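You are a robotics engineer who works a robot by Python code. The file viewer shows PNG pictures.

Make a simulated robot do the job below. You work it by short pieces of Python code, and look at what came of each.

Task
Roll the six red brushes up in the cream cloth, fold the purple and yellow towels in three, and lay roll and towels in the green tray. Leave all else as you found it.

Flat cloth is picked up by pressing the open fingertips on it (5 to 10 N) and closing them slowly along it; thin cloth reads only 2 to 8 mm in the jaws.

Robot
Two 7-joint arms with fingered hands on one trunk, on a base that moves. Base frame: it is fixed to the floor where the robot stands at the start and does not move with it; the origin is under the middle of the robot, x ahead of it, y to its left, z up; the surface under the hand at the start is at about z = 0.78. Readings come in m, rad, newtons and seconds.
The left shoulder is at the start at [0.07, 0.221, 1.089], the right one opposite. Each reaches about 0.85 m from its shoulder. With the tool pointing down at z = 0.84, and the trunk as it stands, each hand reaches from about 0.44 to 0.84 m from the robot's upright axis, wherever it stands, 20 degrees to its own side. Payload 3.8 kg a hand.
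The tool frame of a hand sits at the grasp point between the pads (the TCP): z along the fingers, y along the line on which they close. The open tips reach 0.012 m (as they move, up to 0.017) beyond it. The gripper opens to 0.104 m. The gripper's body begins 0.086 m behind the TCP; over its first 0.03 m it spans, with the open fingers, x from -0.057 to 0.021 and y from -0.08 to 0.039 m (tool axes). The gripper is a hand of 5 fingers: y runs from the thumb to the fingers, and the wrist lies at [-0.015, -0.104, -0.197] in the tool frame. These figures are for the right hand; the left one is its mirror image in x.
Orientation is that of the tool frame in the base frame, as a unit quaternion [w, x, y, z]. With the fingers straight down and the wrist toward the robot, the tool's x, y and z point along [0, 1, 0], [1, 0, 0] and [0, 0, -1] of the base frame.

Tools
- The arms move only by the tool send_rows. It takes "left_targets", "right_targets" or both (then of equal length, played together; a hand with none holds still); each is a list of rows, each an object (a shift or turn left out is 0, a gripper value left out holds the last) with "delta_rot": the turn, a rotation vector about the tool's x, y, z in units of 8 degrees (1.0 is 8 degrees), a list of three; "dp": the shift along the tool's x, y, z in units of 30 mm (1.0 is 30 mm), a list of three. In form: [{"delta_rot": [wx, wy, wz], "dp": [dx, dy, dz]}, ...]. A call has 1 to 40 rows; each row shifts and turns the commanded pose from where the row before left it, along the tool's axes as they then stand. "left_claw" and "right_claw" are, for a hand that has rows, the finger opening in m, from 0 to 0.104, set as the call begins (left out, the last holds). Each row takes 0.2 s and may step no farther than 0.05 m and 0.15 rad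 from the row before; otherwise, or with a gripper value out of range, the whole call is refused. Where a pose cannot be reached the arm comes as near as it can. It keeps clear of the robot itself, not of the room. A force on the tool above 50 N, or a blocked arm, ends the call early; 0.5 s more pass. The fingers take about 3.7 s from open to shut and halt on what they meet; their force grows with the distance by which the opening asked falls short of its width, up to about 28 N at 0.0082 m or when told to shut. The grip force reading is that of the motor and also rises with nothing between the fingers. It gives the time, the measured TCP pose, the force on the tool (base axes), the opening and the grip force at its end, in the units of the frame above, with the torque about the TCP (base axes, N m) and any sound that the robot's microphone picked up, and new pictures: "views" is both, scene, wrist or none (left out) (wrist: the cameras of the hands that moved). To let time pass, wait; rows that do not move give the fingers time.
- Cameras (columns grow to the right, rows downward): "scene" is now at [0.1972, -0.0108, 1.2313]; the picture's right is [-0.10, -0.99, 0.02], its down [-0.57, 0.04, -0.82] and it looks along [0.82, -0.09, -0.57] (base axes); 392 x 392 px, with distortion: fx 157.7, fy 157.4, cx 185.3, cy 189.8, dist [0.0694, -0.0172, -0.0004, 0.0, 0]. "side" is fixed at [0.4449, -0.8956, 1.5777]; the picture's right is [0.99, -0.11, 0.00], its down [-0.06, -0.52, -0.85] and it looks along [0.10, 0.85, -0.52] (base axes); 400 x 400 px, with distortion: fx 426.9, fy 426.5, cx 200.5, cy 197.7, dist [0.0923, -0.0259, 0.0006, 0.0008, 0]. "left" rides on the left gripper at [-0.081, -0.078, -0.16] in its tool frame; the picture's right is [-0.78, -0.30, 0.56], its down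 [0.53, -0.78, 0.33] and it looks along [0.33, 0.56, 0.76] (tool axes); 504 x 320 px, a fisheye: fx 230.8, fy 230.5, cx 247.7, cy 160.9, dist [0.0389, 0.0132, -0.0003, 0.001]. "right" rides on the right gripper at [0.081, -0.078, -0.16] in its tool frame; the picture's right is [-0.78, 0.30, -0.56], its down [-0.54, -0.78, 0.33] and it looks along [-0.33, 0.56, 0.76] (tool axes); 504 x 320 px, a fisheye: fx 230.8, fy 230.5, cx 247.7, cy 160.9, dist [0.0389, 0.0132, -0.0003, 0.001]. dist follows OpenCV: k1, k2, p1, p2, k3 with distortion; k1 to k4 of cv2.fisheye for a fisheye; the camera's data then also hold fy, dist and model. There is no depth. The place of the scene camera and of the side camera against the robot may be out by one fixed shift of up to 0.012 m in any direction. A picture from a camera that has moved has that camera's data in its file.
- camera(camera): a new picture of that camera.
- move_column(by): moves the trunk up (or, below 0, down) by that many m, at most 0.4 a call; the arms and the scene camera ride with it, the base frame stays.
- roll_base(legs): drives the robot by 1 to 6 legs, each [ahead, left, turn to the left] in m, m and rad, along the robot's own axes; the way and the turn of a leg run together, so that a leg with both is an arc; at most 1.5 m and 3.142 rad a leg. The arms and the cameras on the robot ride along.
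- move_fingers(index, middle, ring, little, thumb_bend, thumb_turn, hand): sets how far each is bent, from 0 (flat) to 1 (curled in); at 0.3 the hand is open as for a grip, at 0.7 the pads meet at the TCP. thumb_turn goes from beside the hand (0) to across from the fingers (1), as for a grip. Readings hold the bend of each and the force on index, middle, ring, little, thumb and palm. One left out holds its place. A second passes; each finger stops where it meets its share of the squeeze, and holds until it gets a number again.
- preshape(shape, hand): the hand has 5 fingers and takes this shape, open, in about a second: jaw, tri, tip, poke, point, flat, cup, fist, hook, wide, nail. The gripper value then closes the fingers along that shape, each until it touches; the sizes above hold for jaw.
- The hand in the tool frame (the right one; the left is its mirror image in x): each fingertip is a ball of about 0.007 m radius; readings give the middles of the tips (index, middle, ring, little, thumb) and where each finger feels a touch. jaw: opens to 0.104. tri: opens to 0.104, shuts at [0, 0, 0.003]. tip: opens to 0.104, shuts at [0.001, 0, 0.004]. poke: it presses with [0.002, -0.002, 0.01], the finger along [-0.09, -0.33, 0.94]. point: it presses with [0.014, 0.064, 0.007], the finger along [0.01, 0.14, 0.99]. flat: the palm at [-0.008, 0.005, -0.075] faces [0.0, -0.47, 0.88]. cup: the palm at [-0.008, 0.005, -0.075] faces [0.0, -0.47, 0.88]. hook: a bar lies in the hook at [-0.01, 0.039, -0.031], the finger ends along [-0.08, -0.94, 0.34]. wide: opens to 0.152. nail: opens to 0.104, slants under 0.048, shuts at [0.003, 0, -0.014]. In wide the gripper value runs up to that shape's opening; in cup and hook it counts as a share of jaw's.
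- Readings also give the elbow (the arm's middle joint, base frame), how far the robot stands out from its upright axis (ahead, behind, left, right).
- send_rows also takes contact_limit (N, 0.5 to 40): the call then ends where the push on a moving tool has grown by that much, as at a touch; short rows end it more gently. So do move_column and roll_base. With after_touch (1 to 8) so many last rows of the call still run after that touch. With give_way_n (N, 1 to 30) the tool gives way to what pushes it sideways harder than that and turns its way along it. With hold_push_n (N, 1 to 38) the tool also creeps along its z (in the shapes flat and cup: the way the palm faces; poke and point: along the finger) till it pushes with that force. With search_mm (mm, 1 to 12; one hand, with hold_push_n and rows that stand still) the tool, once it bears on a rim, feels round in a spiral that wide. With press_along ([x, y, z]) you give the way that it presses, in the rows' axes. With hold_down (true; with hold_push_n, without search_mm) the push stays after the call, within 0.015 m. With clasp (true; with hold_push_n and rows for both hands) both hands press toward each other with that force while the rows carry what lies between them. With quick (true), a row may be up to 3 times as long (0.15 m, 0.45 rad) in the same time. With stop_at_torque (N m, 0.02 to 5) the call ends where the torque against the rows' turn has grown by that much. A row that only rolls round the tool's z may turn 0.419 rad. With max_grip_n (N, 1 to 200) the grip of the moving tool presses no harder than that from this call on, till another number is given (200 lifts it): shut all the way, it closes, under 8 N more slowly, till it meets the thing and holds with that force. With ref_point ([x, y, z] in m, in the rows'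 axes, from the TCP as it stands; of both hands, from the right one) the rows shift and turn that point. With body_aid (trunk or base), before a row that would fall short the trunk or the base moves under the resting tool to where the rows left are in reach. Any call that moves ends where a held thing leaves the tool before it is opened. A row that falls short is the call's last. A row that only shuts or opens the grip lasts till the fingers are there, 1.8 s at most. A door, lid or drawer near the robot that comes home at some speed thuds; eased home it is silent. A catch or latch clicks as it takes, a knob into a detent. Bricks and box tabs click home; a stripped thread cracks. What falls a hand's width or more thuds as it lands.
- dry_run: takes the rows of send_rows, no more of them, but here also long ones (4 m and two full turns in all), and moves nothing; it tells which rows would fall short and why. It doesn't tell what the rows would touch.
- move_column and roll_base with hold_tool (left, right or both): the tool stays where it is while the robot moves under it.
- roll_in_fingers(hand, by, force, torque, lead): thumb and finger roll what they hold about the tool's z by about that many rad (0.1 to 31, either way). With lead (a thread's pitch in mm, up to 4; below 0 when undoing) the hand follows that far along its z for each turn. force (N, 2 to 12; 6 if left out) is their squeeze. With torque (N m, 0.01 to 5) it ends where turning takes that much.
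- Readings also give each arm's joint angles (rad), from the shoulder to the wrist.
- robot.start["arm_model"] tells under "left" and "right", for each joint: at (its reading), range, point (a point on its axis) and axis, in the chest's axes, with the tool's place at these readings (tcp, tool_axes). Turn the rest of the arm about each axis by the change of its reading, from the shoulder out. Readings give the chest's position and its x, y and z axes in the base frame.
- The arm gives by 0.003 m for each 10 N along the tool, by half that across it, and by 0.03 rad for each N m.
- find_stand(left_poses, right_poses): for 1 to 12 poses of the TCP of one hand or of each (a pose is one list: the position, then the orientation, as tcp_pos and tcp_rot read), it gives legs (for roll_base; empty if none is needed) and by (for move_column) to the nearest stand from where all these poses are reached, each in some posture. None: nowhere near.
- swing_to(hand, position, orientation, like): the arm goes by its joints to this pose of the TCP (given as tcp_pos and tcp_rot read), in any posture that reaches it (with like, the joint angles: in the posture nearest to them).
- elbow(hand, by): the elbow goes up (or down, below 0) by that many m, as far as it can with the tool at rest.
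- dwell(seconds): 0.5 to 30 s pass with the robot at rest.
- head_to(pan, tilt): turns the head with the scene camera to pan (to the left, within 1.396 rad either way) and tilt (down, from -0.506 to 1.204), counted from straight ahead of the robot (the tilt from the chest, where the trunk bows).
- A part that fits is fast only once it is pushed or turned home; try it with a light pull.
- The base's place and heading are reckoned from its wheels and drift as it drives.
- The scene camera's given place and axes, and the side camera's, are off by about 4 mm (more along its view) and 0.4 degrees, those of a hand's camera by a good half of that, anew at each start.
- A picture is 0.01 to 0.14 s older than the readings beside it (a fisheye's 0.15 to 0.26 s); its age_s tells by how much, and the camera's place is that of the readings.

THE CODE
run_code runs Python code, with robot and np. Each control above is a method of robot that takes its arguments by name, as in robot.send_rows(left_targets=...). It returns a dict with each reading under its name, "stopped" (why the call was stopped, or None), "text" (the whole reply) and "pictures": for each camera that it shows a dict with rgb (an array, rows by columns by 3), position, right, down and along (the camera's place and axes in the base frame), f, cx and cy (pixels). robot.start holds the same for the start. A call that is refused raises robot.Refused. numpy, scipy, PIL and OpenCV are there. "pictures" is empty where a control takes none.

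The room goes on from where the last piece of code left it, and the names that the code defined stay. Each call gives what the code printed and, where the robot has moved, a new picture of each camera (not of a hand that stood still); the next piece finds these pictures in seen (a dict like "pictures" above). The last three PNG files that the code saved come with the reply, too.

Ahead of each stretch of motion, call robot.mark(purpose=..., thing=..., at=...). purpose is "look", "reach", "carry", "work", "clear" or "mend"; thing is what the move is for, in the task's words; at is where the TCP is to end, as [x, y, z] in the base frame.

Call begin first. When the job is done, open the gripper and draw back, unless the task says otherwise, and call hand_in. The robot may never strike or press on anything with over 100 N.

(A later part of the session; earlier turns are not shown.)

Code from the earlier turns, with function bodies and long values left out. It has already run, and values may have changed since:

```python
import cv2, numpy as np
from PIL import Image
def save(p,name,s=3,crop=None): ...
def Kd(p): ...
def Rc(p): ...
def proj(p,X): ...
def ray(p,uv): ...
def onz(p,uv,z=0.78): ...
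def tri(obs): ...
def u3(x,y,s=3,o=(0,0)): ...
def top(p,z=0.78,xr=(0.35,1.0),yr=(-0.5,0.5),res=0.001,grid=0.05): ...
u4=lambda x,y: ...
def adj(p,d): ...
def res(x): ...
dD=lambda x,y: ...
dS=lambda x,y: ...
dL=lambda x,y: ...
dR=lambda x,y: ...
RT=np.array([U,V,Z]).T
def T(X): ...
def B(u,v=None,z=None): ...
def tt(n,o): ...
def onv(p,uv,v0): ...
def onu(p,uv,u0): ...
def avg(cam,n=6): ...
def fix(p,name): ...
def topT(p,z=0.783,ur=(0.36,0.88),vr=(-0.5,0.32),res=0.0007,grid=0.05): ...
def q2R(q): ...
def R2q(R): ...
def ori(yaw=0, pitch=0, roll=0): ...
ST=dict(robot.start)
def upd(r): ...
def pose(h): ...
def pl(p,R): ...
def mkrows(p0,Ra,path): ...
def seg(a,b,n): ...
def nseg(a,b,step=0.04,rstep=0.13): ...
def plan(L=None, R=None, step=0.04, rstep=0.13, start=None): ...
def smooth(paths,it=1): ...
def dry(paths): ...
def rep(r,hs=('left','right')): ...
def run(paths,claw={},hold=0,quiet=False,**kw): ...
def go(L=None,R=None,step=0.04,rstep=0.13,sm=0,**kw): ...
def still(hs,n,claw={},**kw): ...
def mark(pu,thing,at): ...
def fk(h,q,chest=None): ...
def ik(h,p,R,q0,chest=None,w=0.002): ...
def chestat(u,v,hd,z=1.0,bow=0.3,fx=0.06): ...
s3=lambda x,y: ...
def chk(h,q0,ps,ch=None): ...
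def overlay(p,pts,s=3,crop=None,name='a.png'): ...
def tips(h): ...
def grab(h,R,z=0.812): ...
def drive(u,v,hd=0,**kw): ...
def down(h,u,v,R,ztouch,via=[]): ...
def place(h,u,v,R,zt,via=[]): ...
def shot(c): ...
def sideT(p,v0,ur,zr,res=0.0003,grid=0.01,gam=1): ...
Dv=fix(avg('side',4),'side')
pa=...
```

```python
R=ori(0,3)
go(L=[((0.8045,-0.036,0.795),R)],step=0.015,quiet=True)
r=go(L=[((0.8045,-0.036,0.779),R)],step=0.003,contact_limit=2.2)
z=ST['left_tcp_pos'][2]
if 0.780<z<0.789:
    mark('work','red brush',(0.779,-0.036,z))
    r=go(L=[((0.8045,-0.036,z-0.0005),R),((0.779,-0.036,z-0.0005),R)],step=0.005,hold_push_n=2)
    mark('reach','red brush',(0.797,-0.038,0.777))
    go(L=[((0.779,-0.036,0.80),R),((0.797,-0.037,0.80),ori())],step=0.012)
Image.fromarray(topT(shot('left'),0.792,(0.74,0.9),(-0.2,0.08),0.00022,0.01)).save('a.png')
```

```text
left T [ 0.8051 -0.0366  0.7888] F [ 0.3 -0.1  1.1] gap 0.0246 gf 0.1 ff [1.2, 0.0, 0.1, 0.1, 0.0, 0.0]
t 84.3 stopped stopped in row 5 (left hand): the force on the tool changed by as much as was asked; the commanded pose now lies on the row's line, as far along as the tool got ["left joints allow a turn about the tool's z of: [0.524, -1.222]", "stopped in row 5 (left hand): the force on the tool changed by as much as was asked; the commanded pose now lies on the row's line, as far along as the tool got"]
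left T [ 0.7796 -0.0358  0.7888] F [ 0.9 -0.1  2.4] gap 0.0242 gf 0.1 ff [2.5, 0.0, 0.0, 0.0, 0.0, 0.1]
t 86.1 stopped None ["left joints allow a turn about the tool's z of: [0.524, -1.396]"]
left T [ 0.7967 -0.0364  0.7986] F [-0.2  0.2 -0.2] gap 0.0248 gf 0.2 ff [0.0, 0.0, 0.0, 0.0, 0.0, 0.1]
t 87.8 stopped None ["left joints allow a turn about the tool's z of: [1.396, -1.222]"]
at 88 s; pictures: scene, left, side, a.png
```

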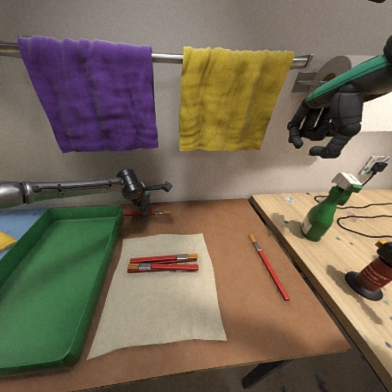

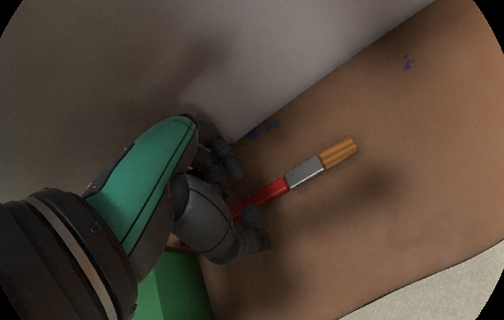

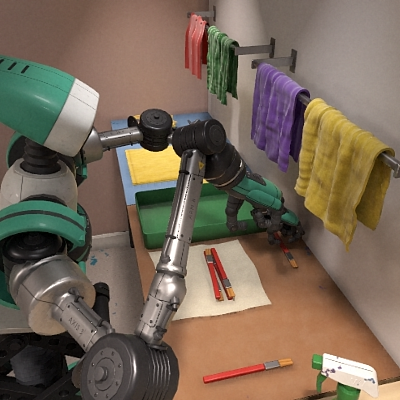

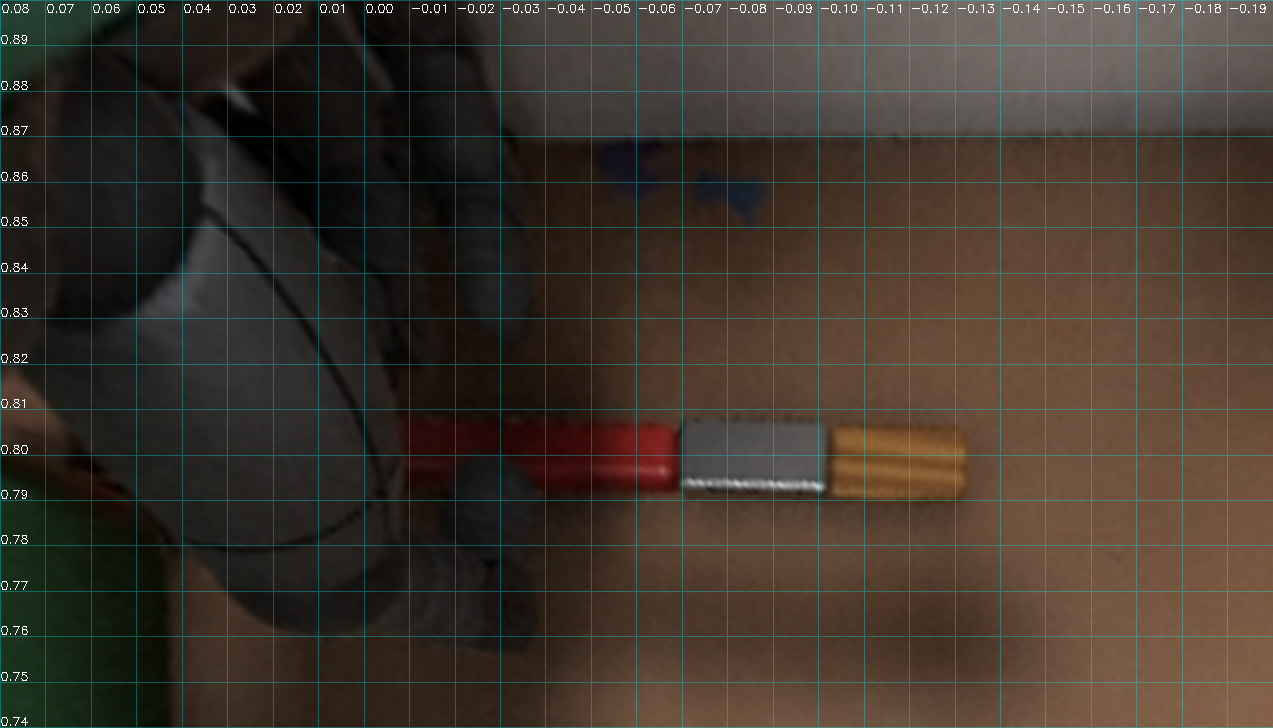

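```python
R=ori(-0.5)
r=go(L=[((0.798,-0.036,0.770),R)],step=0.004,contact_limit=2.2)
if ST['left_tcp_pos'][2]<0.782:
    mark('carry','red brush',(0.575,-0.108,0.80))
    still(['left'],3,claw={'left':0.0},max_grip_n=6,hold_push_n=2.5)
    p=T(ST['left_tcp_pos']);go(L=[((p[0]+0.002,p[1]-0.002,0.795),R,0.008),((p[0]+0.002,-0.075,0.825),R,0.02)],sm=1);print(ST['left_fingertips'])
    Image.fromarray(topT(shot('left'),ST['left_tcp_pos'][2]+0.013,(0.75,0.87),(-0.22,-0.02),0.0002,0.01)).save('a.png')
Image.fromarray(topT(shot('right'),0.797,(0.43,0.70),(-0.45,0.05),0.0004,0.01)).save('b.png')
```

```text
left T [ 0.7974 -0.035   0.7799] F [ 0.3 -0.   2.3] gap 0.0235 gf 0.1 ff [2.1, 0.1, 0.0, 0.1, 0.1, 0.0]
t 89.7 stopped stopped in row 7 (left hand): the force on the tool changed by as much as was asked; the commanded pose now lies on the row's line, as far along as the tool got ["left joints allow a turn about the tool's z of: [1.396, -1.222]", "stopped in row 7 (left hand): the force on the tool changed by as much as was asked; the commanded pose now lies on the row's line, as far along as the tool got"]
left T [ 0.7974 -0.0353  0.7796] F [-0.4  0.7  3. ] gap 0.0085 gf 6.2 ff [7.7, 0.0, 0.0, 0.1, 6.2, 0.1]
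t 91.8 stopped None ["left joints allow a turn about the tool's z of: [1.396, -1.222]"]
left T [ 0.7993 -0.076   0.8236] F [ 0.1  0.1 -0.4] gap 0.0078 gf 6.4 ff [5.1, 0.1, 0.0, 0.0, 5.0, 0.0]
t 93.4 stopped None ["left joints allow a turn about the tool's z of: [1.396, -1.047]"]
[[-0.0037, 0.0104, -0.0127], [0.009, -0.003, -0.0584], [0.0249, -0.0053, -0.0656], [0.0367, -0.0067, -0.0698], [-0.003, -0.014, -0.0144]]
at 93 s; pictures: scene, left, side, a.png, b.png
```

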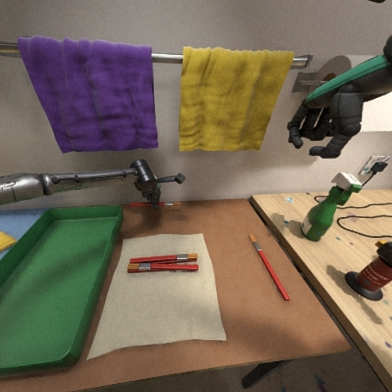

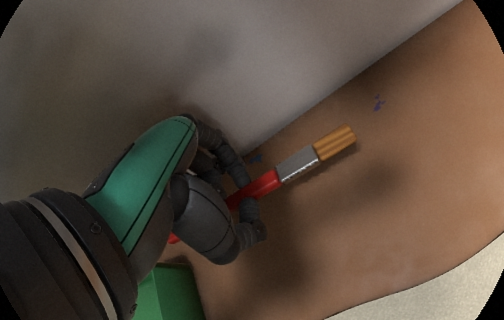

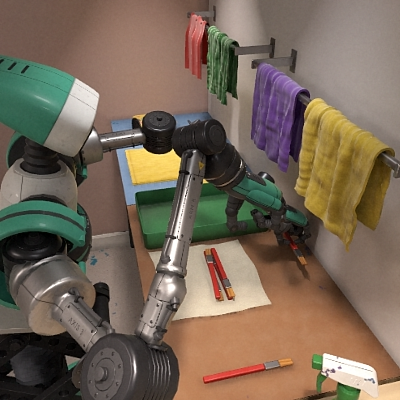

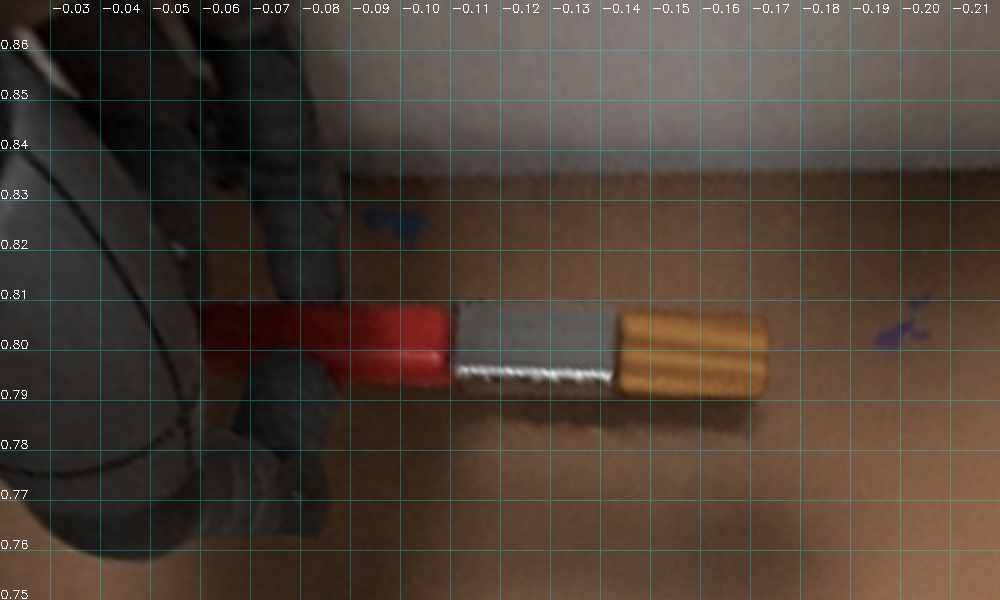

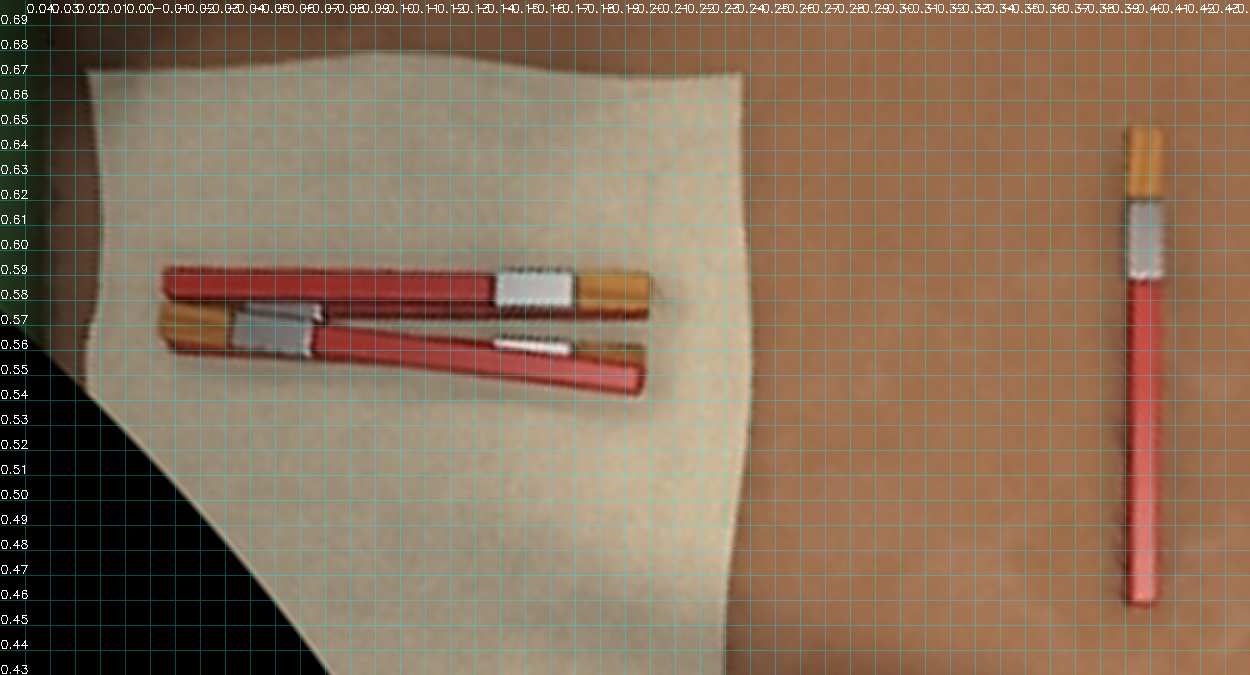

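```python
r=place('left',0.5645,-0.108,ori(-4),0.797,via=[((0.72,-0.10,0.845),ori(-1))])
p=T(ST['left_tcp_pos'])
mark('clear','red brush',(0.5645,-0.108,0.835))
r=go(L=[((p[0],p[1],p[2]+0.0015),ori(-4))],claw={'left':0.024},hold=5,quiet=True);print(ST['left_finger_gap'])
if ST['left_finger_gap']<0.019: still(['left'],1,claw={'left':0.024})
mark('reach','red brush',(0.56,-0.407,0.779))
pa=smooth(plan(L=[((p[0],p[1],0.84),ori(-4),0.015),((0.57,-0.25,0.86),ori(-55)),((0.562,-0.405,0.825),ori(-90))],step=0.035),1);print(dry(pa))
r=run(pa)
Image.fromarray(topT(shot('left'),0.792,(0.43,0.70),(-0.47,-0.2),0.0003,0.01)).save('a.png')
```

```text
left T [ 0.5647 -0.1074  0.7984] F [ 0.   0.  -0.3] gap 0.0083 gf 5.7 ff [5.4, 0.0, 0.1, 0.0, 5.4, 0.1]
t 97.2 stopped stopped in row 3 (left hand): the force on the tool changed by as much as was asked; the commanded pose now lies on the row's line, as far along as the tool got ["left joints allow a turn about the tool's z of: [1.047, -1.571]", "stopped in row 3 (left hand): the force on the tool changed by as much as was asked; the commanded pose now lies on the row's line, as far along as the tool got"]
0.0239
every row is in reach
left fingertips at the last pose, as now bent (base frame): [[0.609, -0.35, 0.838], [0.617, -0.326, 0.873], [0.632, -0.321, 0.882], [0.644, -0.319, 0.888], [0.604, -0.311, 0.84]]
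left T [ 0.5615 -0.4048  0.8243] F [ 0.2 -0.1  0.1] gap 0.0239 gf 0.1 ff [0.0, 0.0, 0.1, 0.0, 0.0, 0.0]
t 102.6 stopped None ["left joints allow a turn about the tool's z of: [0.175, -1.222]"]
at 103 s; pictures: scene, left, side, a.png
```

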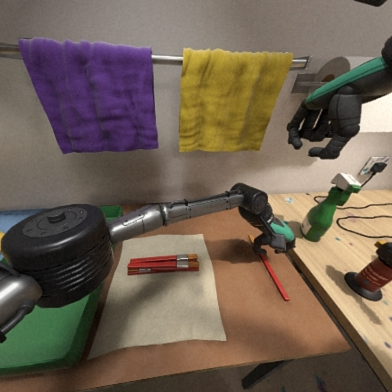

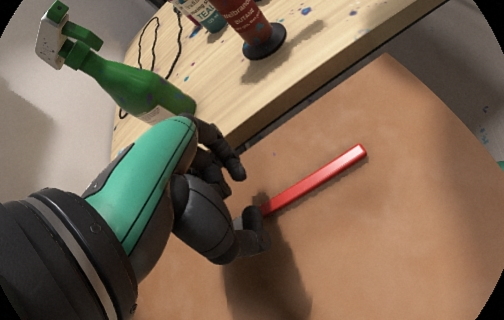

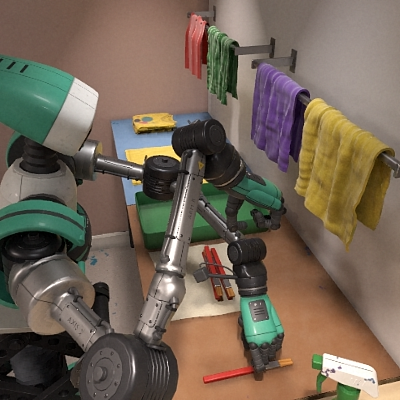

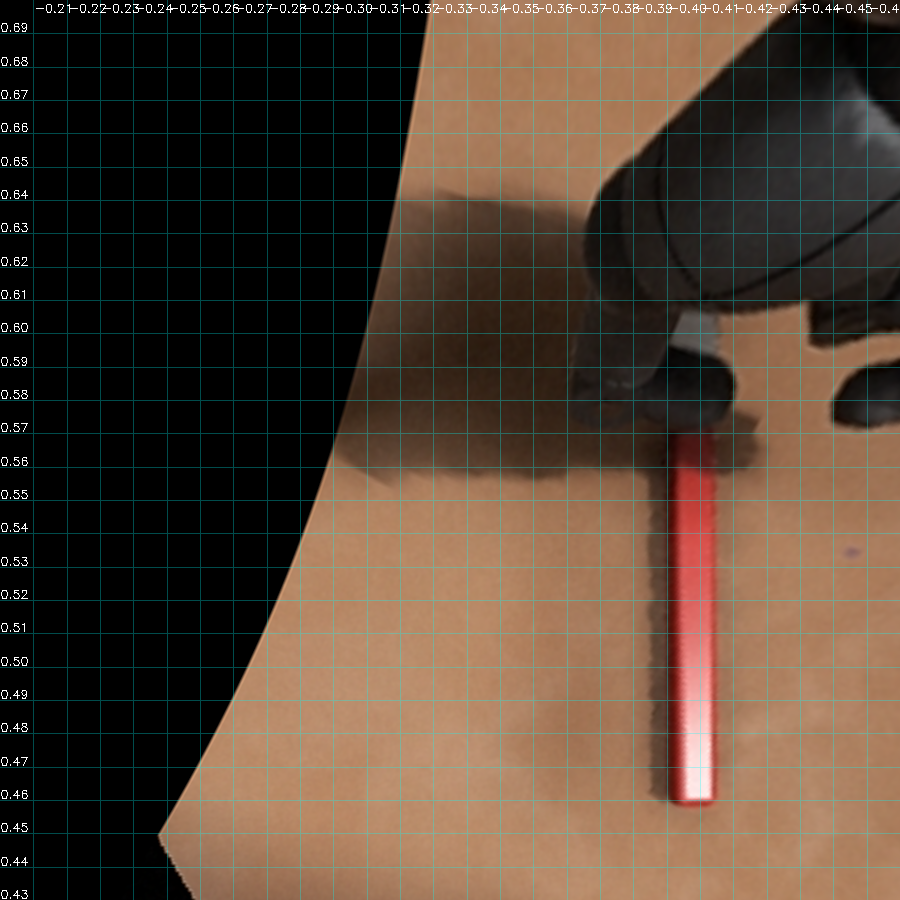

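```python
R=ori(-90)
go(L=[((0.5615,-0.405,0.79),R)],step=0.015,quiet=True)
r=go(L=[((0.5615,-0.405,0.770),R)],step=0.003,contact_limit=2.2)
if ST['left_tcp_pos'][2]<0.782:
    mark('carry','red brush',(0.588,-0.104,0.805))
    grab('left',R)
    if ST['left_finger_gap']>0.005:
        pa=smooth(plan(L=[((0.565,-0.36,0.85),ori(-75)),((0.585,-0.14,0.85),ori(-8)),((0.589,-0.105,0.825),ori(0),0.015)],step=0.035),1);print(dry(pa));run(pa)
        p=shot('left')
        Image.fromarray(np.vstack([topT(p,z,(0.53,0.63),(-0.25,0.0),0.0002,0.01) for z in(0.810,0.838)])).save('b.png')
        save(shot('side'),'a.png',9,(170,220,270,320))
```

```text
left T [ 0.5625 -0.4052  0.7777] F [ 0.   0.  -0.2] gap 0.0239 gf 0.0 ff [0.0, 0.0, 0.0, 0.0, 0.0, 0.0]
t 105.5 stopped stopped in row 7 (left hand): the force on the tool changed by as much as was asked; the commanded pose now lies on the row's line, as far along as the tool got ["left joints allow a turn about the tool's z of: [0.175, -1.222]", "stopped in row 7 (left hand): the force on the tool changed by as much as was asked; the commanded pose now lies on the row's line, as far along as the tool got"]
left T [ 0.562  -0.4052  0.7774] F [-1.   0.7  3.1] gap 0.008 gf 6.0 ff [9.9, 0.0, 0.0, 0.0, 7.2, 0.0]
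t 107.6 stopped None ["left joints allow a turn about the tool's z of: [0.175, -1.222]"]
left T [ 0.5627 -0.405   0.8108] F [ 0.   0.1 -0.4] gap 0.0078 gf 5.5 ff [5.2, 0.1, 0.0, 0.0, 5.2, 0.0]
t 109.0 stopped None ["left joints allow a turn about the tool's z of: [0.175, -1.222]"]
every row is in reach
left fingertips at the last pose, as now bent (base frame): [[0.606, -0.031, 0.838], [0.593, -0.022, 0.884], [0.588, -0.006, 0.891], [0.585, 0.006, 0.896], [0.582, -0.035, 0.84]]
left T [ 0.5878 -0.1048  0.8251] F [ 0.1 -0.  -0.2] gap 0.0076 gf 6.0 ff [5.1, 0.1, 0.0, 0.0, 5.1, 0.0]
t 112.4 stopped None ["left joints allow a turn about the tool's z of: [4.189, -1.571]"]
at 112 s; pictures: scene, left, side, b.png, a.png
```

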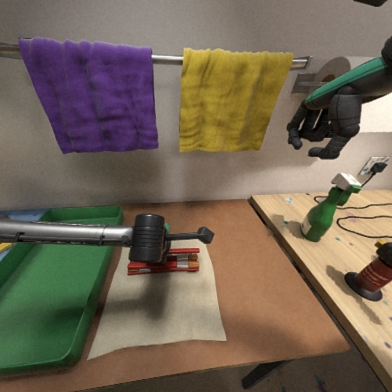

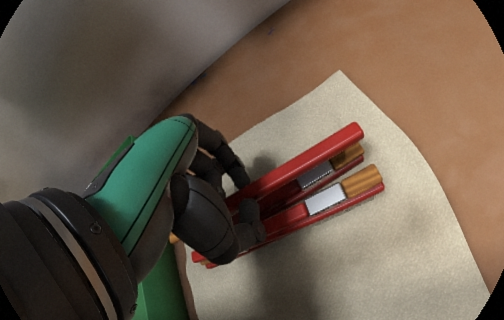

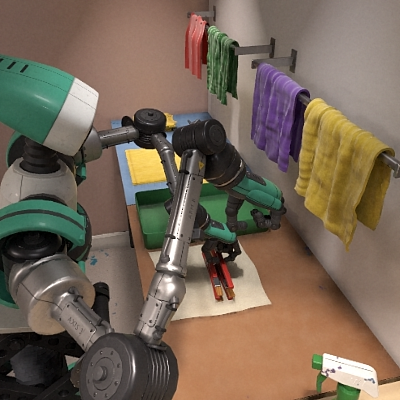

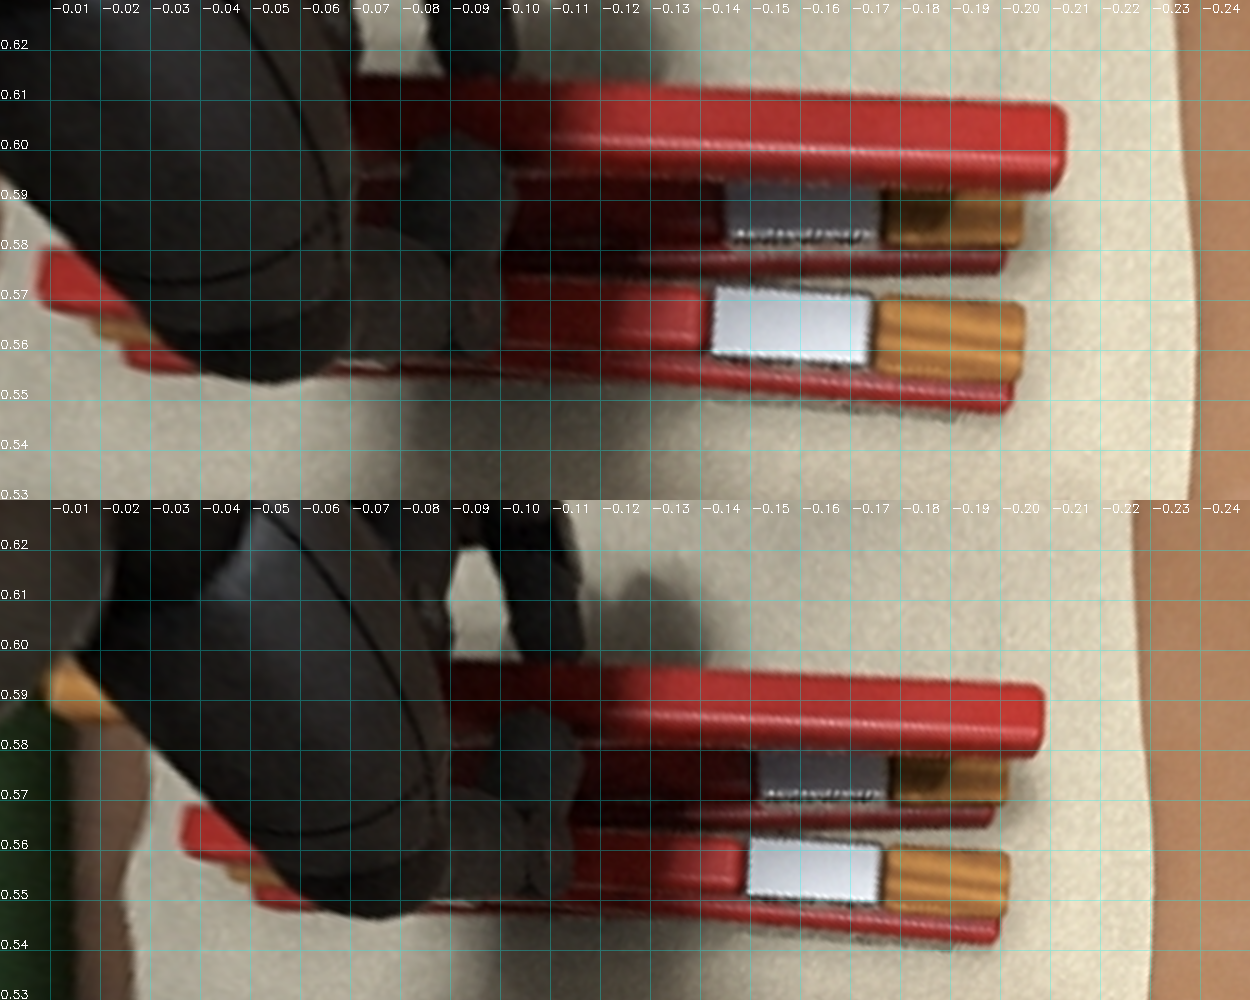

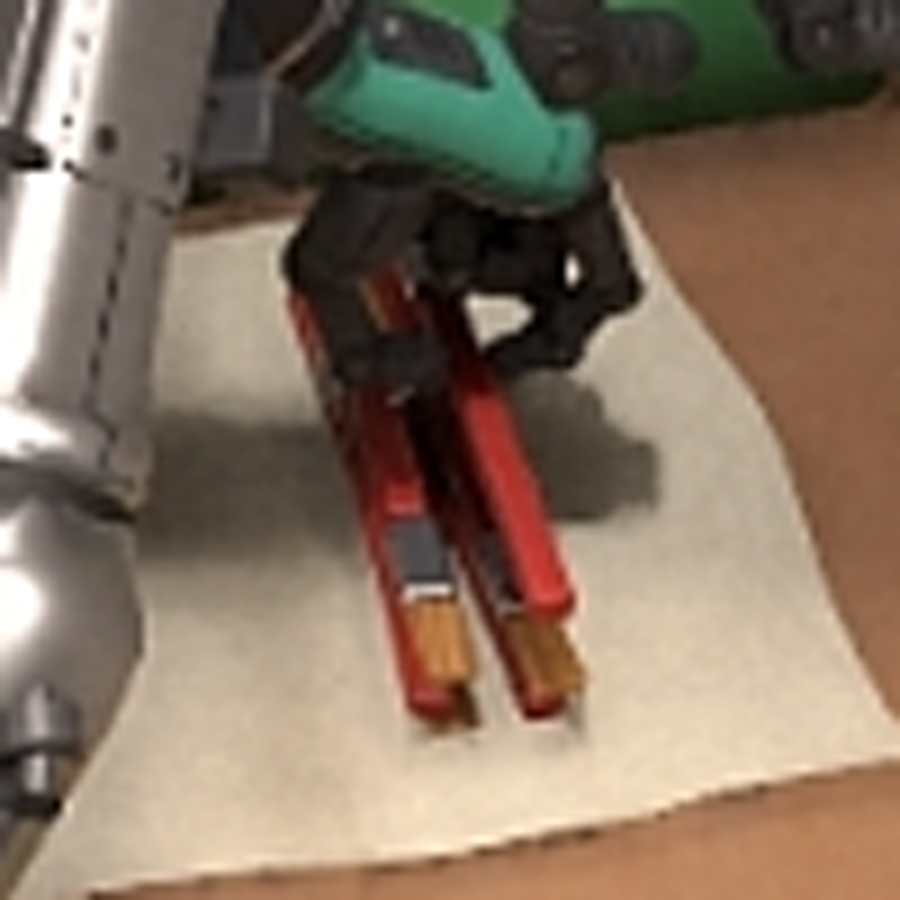

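```python
r=go(L=[((0.5865,-0.1045,0.803),ori(1.5))],step=0.004,contact_limit=1.5)
p=T(ST['left_tcp_pos'])
mark('clear','red brush',(0.62,-0.04,0.88))
r=go(L=[((p[0],p[1],p[2]+0.0012),ori(1.5))],claw={'left':0.024},hold=5,quiet=True);print(ST['left_finger_gap'])
if ST['left_finger_gap']<0.019: still(['left'],1,claw={'left':0.024})
r=go(L=[((p[0],p[1],0.84),ori(1),0.015),((0.635,-0.035,0.88),ori(0))],sm=1)
save(shot('side'),'a.png',9,(170,220,270,320))
Image.fromarray(topT(shot('right'),0.805,(0.38,0.72),(-0.28,0.06),0.0004,0.02)).save('b.png')
save(shot('left'),'c.png',3)
```

```text
left T [ 0.5868 -0.1046  0.8048] F [-0.  -0.2 -0.4] gap 0.0076 gf 6.2 ff [5.2, 0.0, 0.1, 0.0, 5.2, 0.0]
t 114.5 stopped stopped in row 6 (left hand): the force on the tool changed by as much as was asked; the commanded pose now lies on the row's line, as far along as the tool got ["left joints allow a turn about the tool's z of: [4.189, -1.571]", "stopped in row 6 (left hand): the force on the tool changed by as much as was asked; the commanded pose now lies on the row's line, as far along as the tool got"]
0.0237
left T [ 0.6343 -0.0348  0.8805] F [-0.  -0.2 -0.2] gap 0.0237 gf 0.0 ff [0.0, 0.0, 0.0, 0.0, 0.0, 0.0]
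t 118.0 stopped None ["left joints allow a turn about the tool's z of: [3.84, -1.92]"]
at 118 s; pictures: scene, left, side, a.png, b.png, c.png
```

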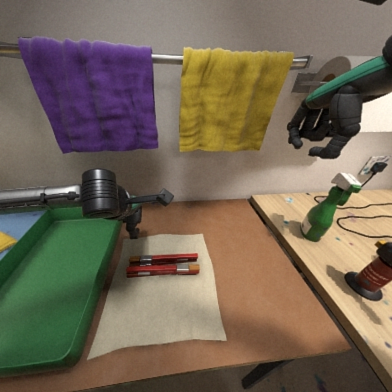

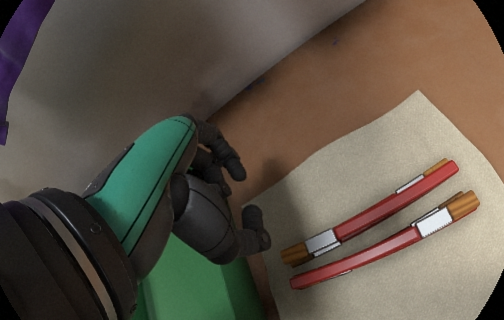

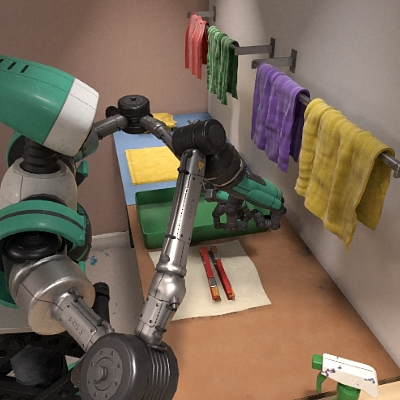

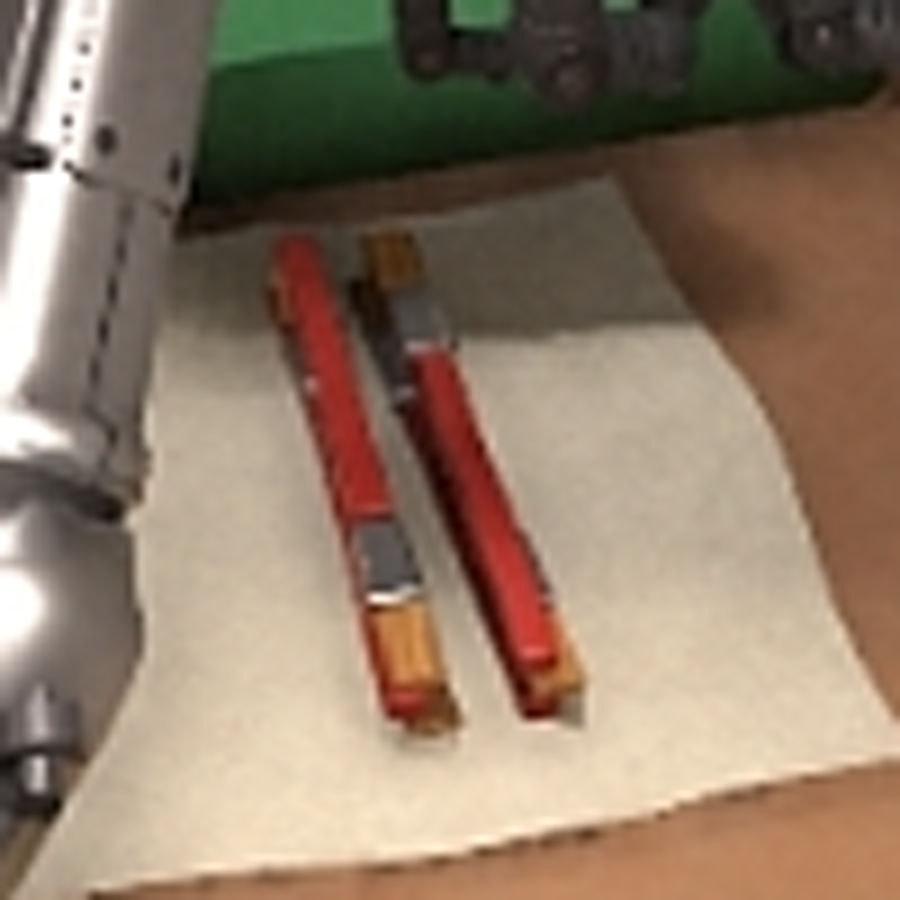

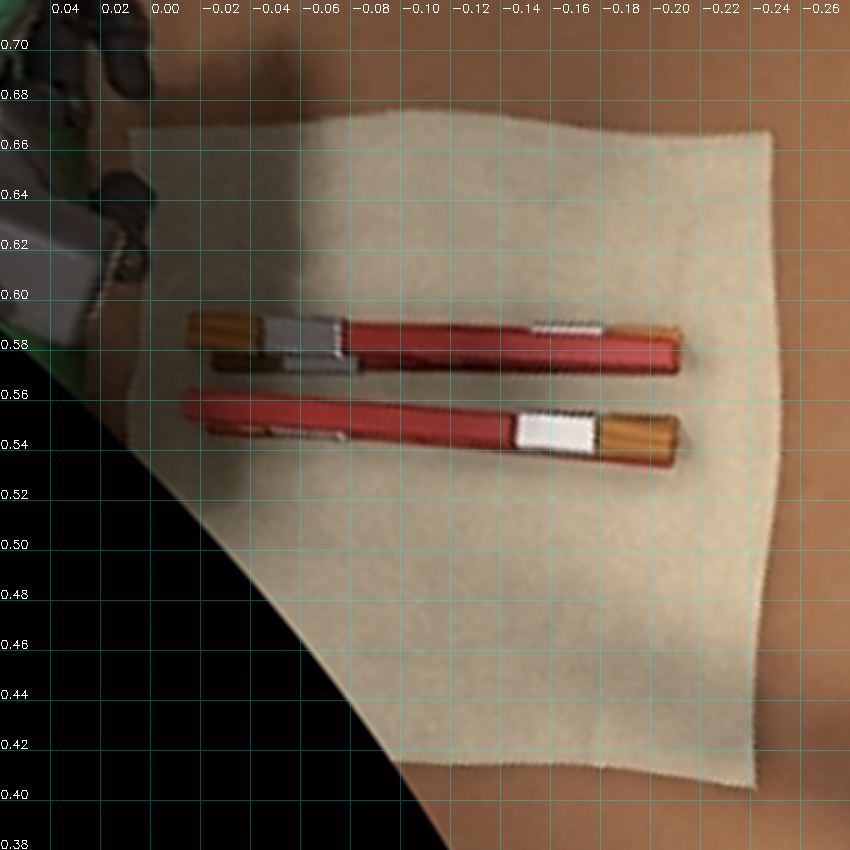

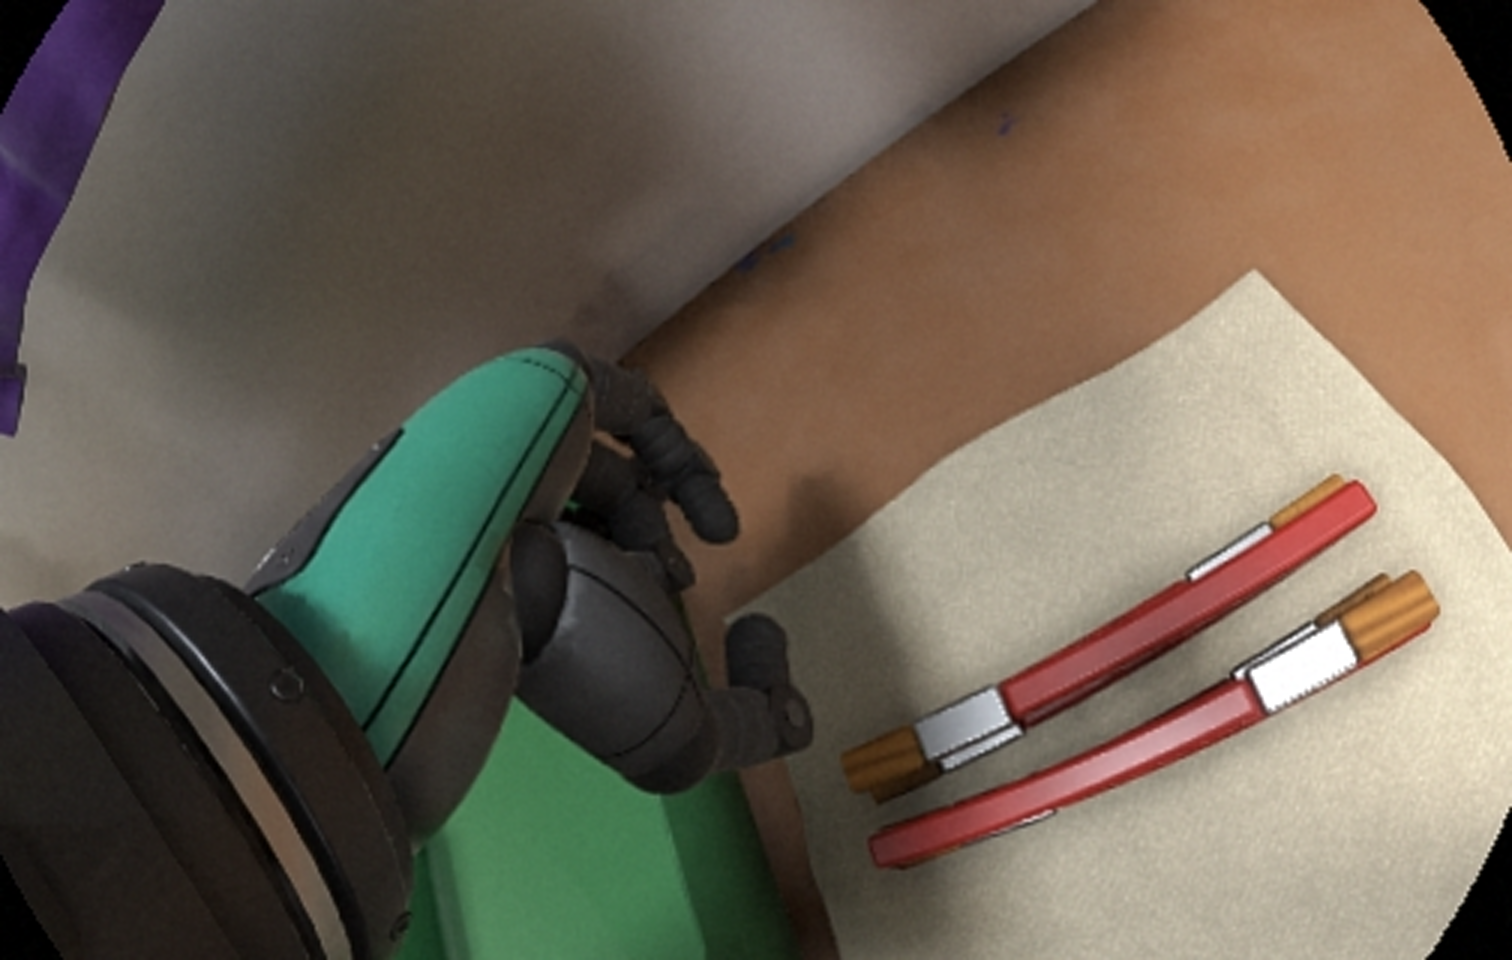

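```python
mark('reach','red brushes',(0.566,-0.115,0.807))
upd(robot.preshape(shape='jaw',hand='left'))
r=go(L=[((0.59,-0.09,0.865),ori(-2)),((0.566,-0.115,0.845),ori(-2))],claw={'left':0.078},step=0.02,sm=1)
print(ST['left_fingertips'],T(tips('left')))
```

```text
left T [ 0.5663 -0.1155  0.8447] F [ 0.3 -0.   0. ] gap 0.08 gf 0.0 ff [0.0, 0.0, 0.0, 0.0, 0.0, 0.1]
t 120.9 stopped None ["left joints allow a turn about the tool's z of: [4.189, -1.571]"]
[[-0.0061, 0.0459, 0.004], [0.011, 0.0467, 0.0038], [0.0274, 0.0481, 0.0003], [0.0422, 0.0439, -0.0136], [0.0002, -0.0472, 0.0029]] [[ 0.612  -0.1233  0.8409]
 [ 0.6134 -0.1062  0.8411]
 [ 0.6154 -0.0899  0.8446]
 [ 0.6117 -0.075   0.8585]
 [ 0.5192 -0.1136  0.8416]]
at 121 s; pictures: scene, left, side
```

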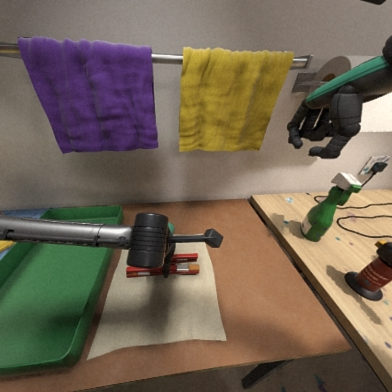

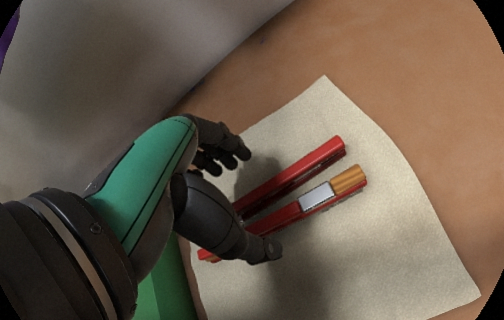

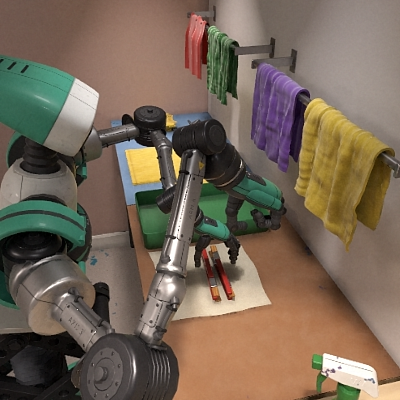

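```python
r=go(L=[((0.566,-0.115,0.8015),ori(-2))],step=0.012)
mark('work','red brushes',(0.566,-0.115,0.8015))
r=still(['left'],2,claw={'left':0.022},max_grip_n=4)
print(ST['left_fingertips'])
save(shot('side'),'a.png',9,(170,220,270,320));save(shot('left'),'c.png',4,(150,60,450,300))
```

```text
left T [ 0.5655 -0.1148  0.8012] F [ 0.2 -0.2 -0.4] gap 0.08 gf 0.1 ff [0.1, 0.1, 0.0, 0.0, 0.1, 0.0]
t 122.2 stopped None ["left joints allow a turn about the tool's z of: [4.189, -1.571]"]
left T [ 0.5652 -0.1147  0.8015] F [-0.2  0.   0.8] gap 0.0212 gf 0.0 ff [1.1, 0.5, 0.0, 0.1, 2.1, 0.0]
t 124.3 stopped None ["left joints allow a turn about the tool's z of: [4.189, -1.571]"]
[[-0.0064, 0.0193, 0.0042], [0.0102, 0.0192, 0.0043], [0.0282, 0.0191, -0.0002], [0.0429, 0.0199, -0.0126], [0.0005, -0.0209, 0.0027]]
at 124 s; pictures: scene, left, side, a.png, c.png
```

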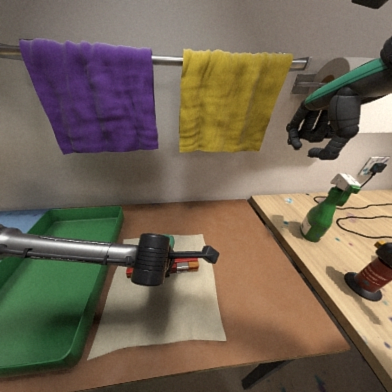

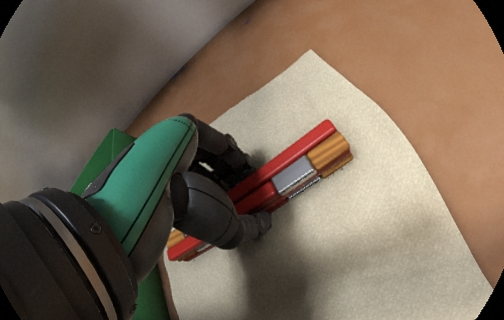

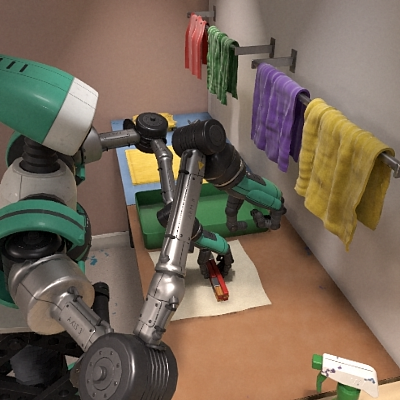

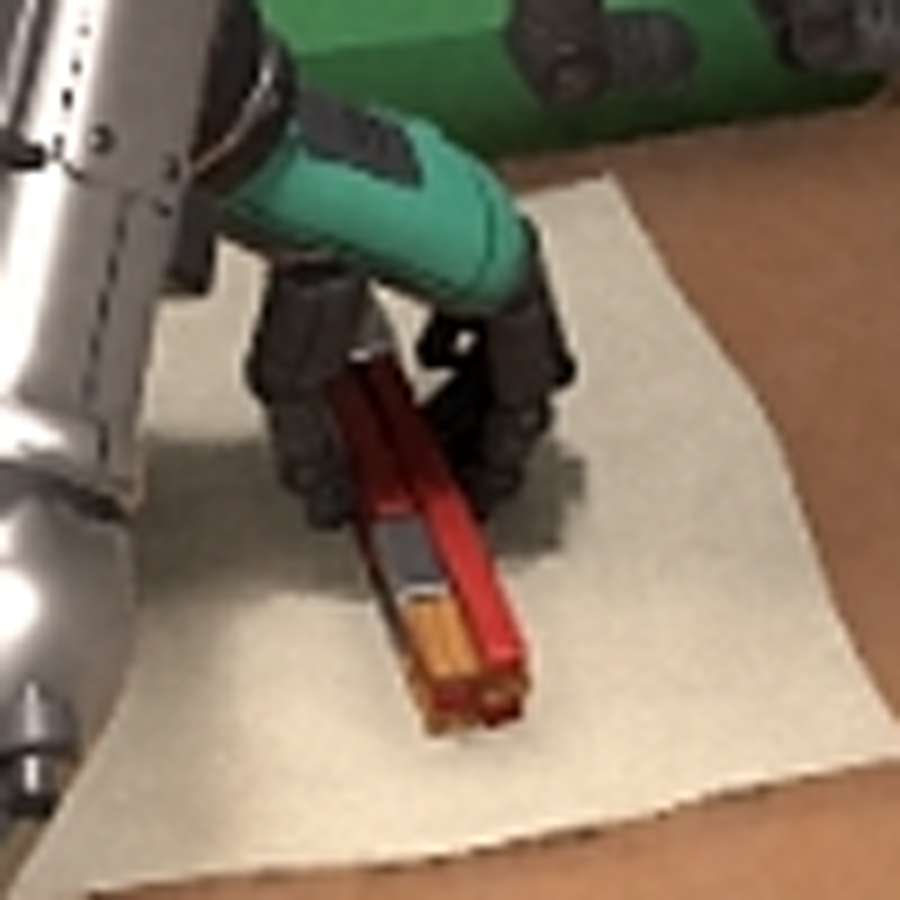

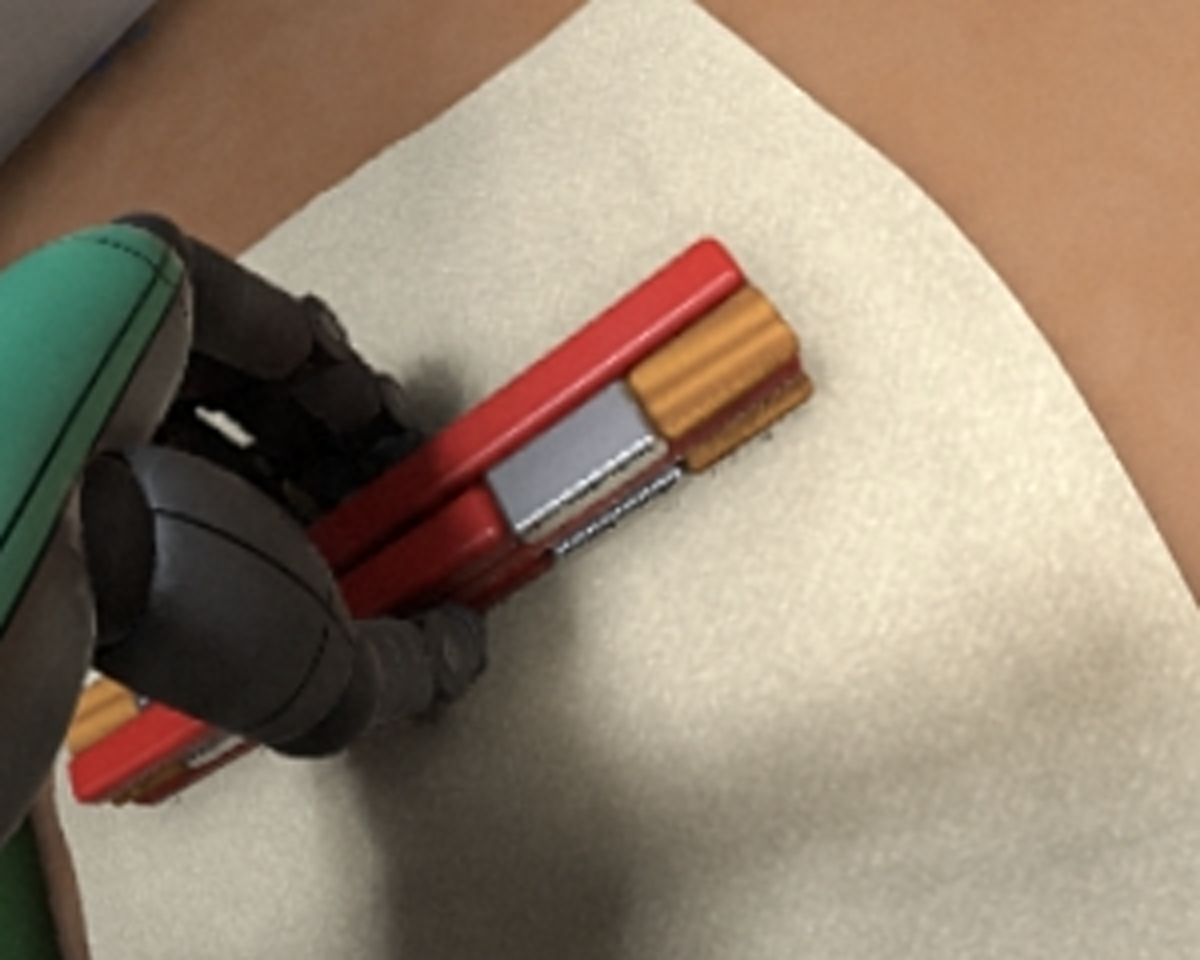

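```python
mark('clear','red brushes',(0.566,-0.115,0.84))
r=go(L=[((0.5655,-0.115,0.803),ori(-2))],claw={'left':0.042},hold=4,quiet=True);print(ST['left_finger_gap'])
go(L=[((0.5655,-0.115,0.84),ori(-2))],step=0.012,quiet=True)
upd(robot.preshape(shape='jaw',hand='right'))
mark('reach','cream cloth',(0.663,-0.03,0.797))
pa=smooth(plan(L=[((0.61,-0.06,0.86),ori(-10)),((0.655,-0.03,0.845),ori(-15))],R=[((0.62,-0.26,0.95),ori(10)),((0.655,-0.195,0.845),ori(15))],step=0.03),2);print(dry(pa))
r=run(pa,claw={'left':0.03,'right':0.03},max_grip_n=200)
Image.fromarray(topT(shot('right'),0.783,(0.5,0.75),(-0.28,0.06),0.0003,0.01)).save('b.png')
Image.fromarray(topT(shot('left'),0.787,(0.5,0.75),(-0.28,0.06),0.0003,0.01)).save('a.png')
```

```text
0.0414
every row is in reach
left fingertips at the last pose, as now bent (base frame): [[0.681, 0.043, 0.841], [0.684, 0.06, 0.841], [0.687, 0.077, 0.845], [0.69, 0.091, 0.857], [0.626, 0.058, 0.842]]
right fingertips at the last pose, as now bent (base frame): [[0.725, -0.083, 0.842], [0.733, -0.099, 0.841], [0.734, -0.115, 0.844], [0.74, -0.131, 0.862], [0.62, -0.133, 0.843]]
left T [ 0.6559 -0.0302  0.8446] F [ 0.3 -0.1 -0.1] gap 0.0297 gf 0.1 ff [0.1, 0.0, 0.1, 0.0, 0.0, 0.0]
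right T [ 0.6551 -0.1952  0.8457] F [0.2 0.3 0. ] gap 0.0315 gf 0.0 ff [0.0, 0.0, 0.0, 0.1, 0.0, 0.0]
t 131.1 stopped None ["left joints allow a turn about the tool's z of: [3.491, -2.269]", "right joints allow a turn about the tool's z of: [2.269, -3.491]"]
at 131 s; pictures: scene, right, left, side, b.png, a.png
```

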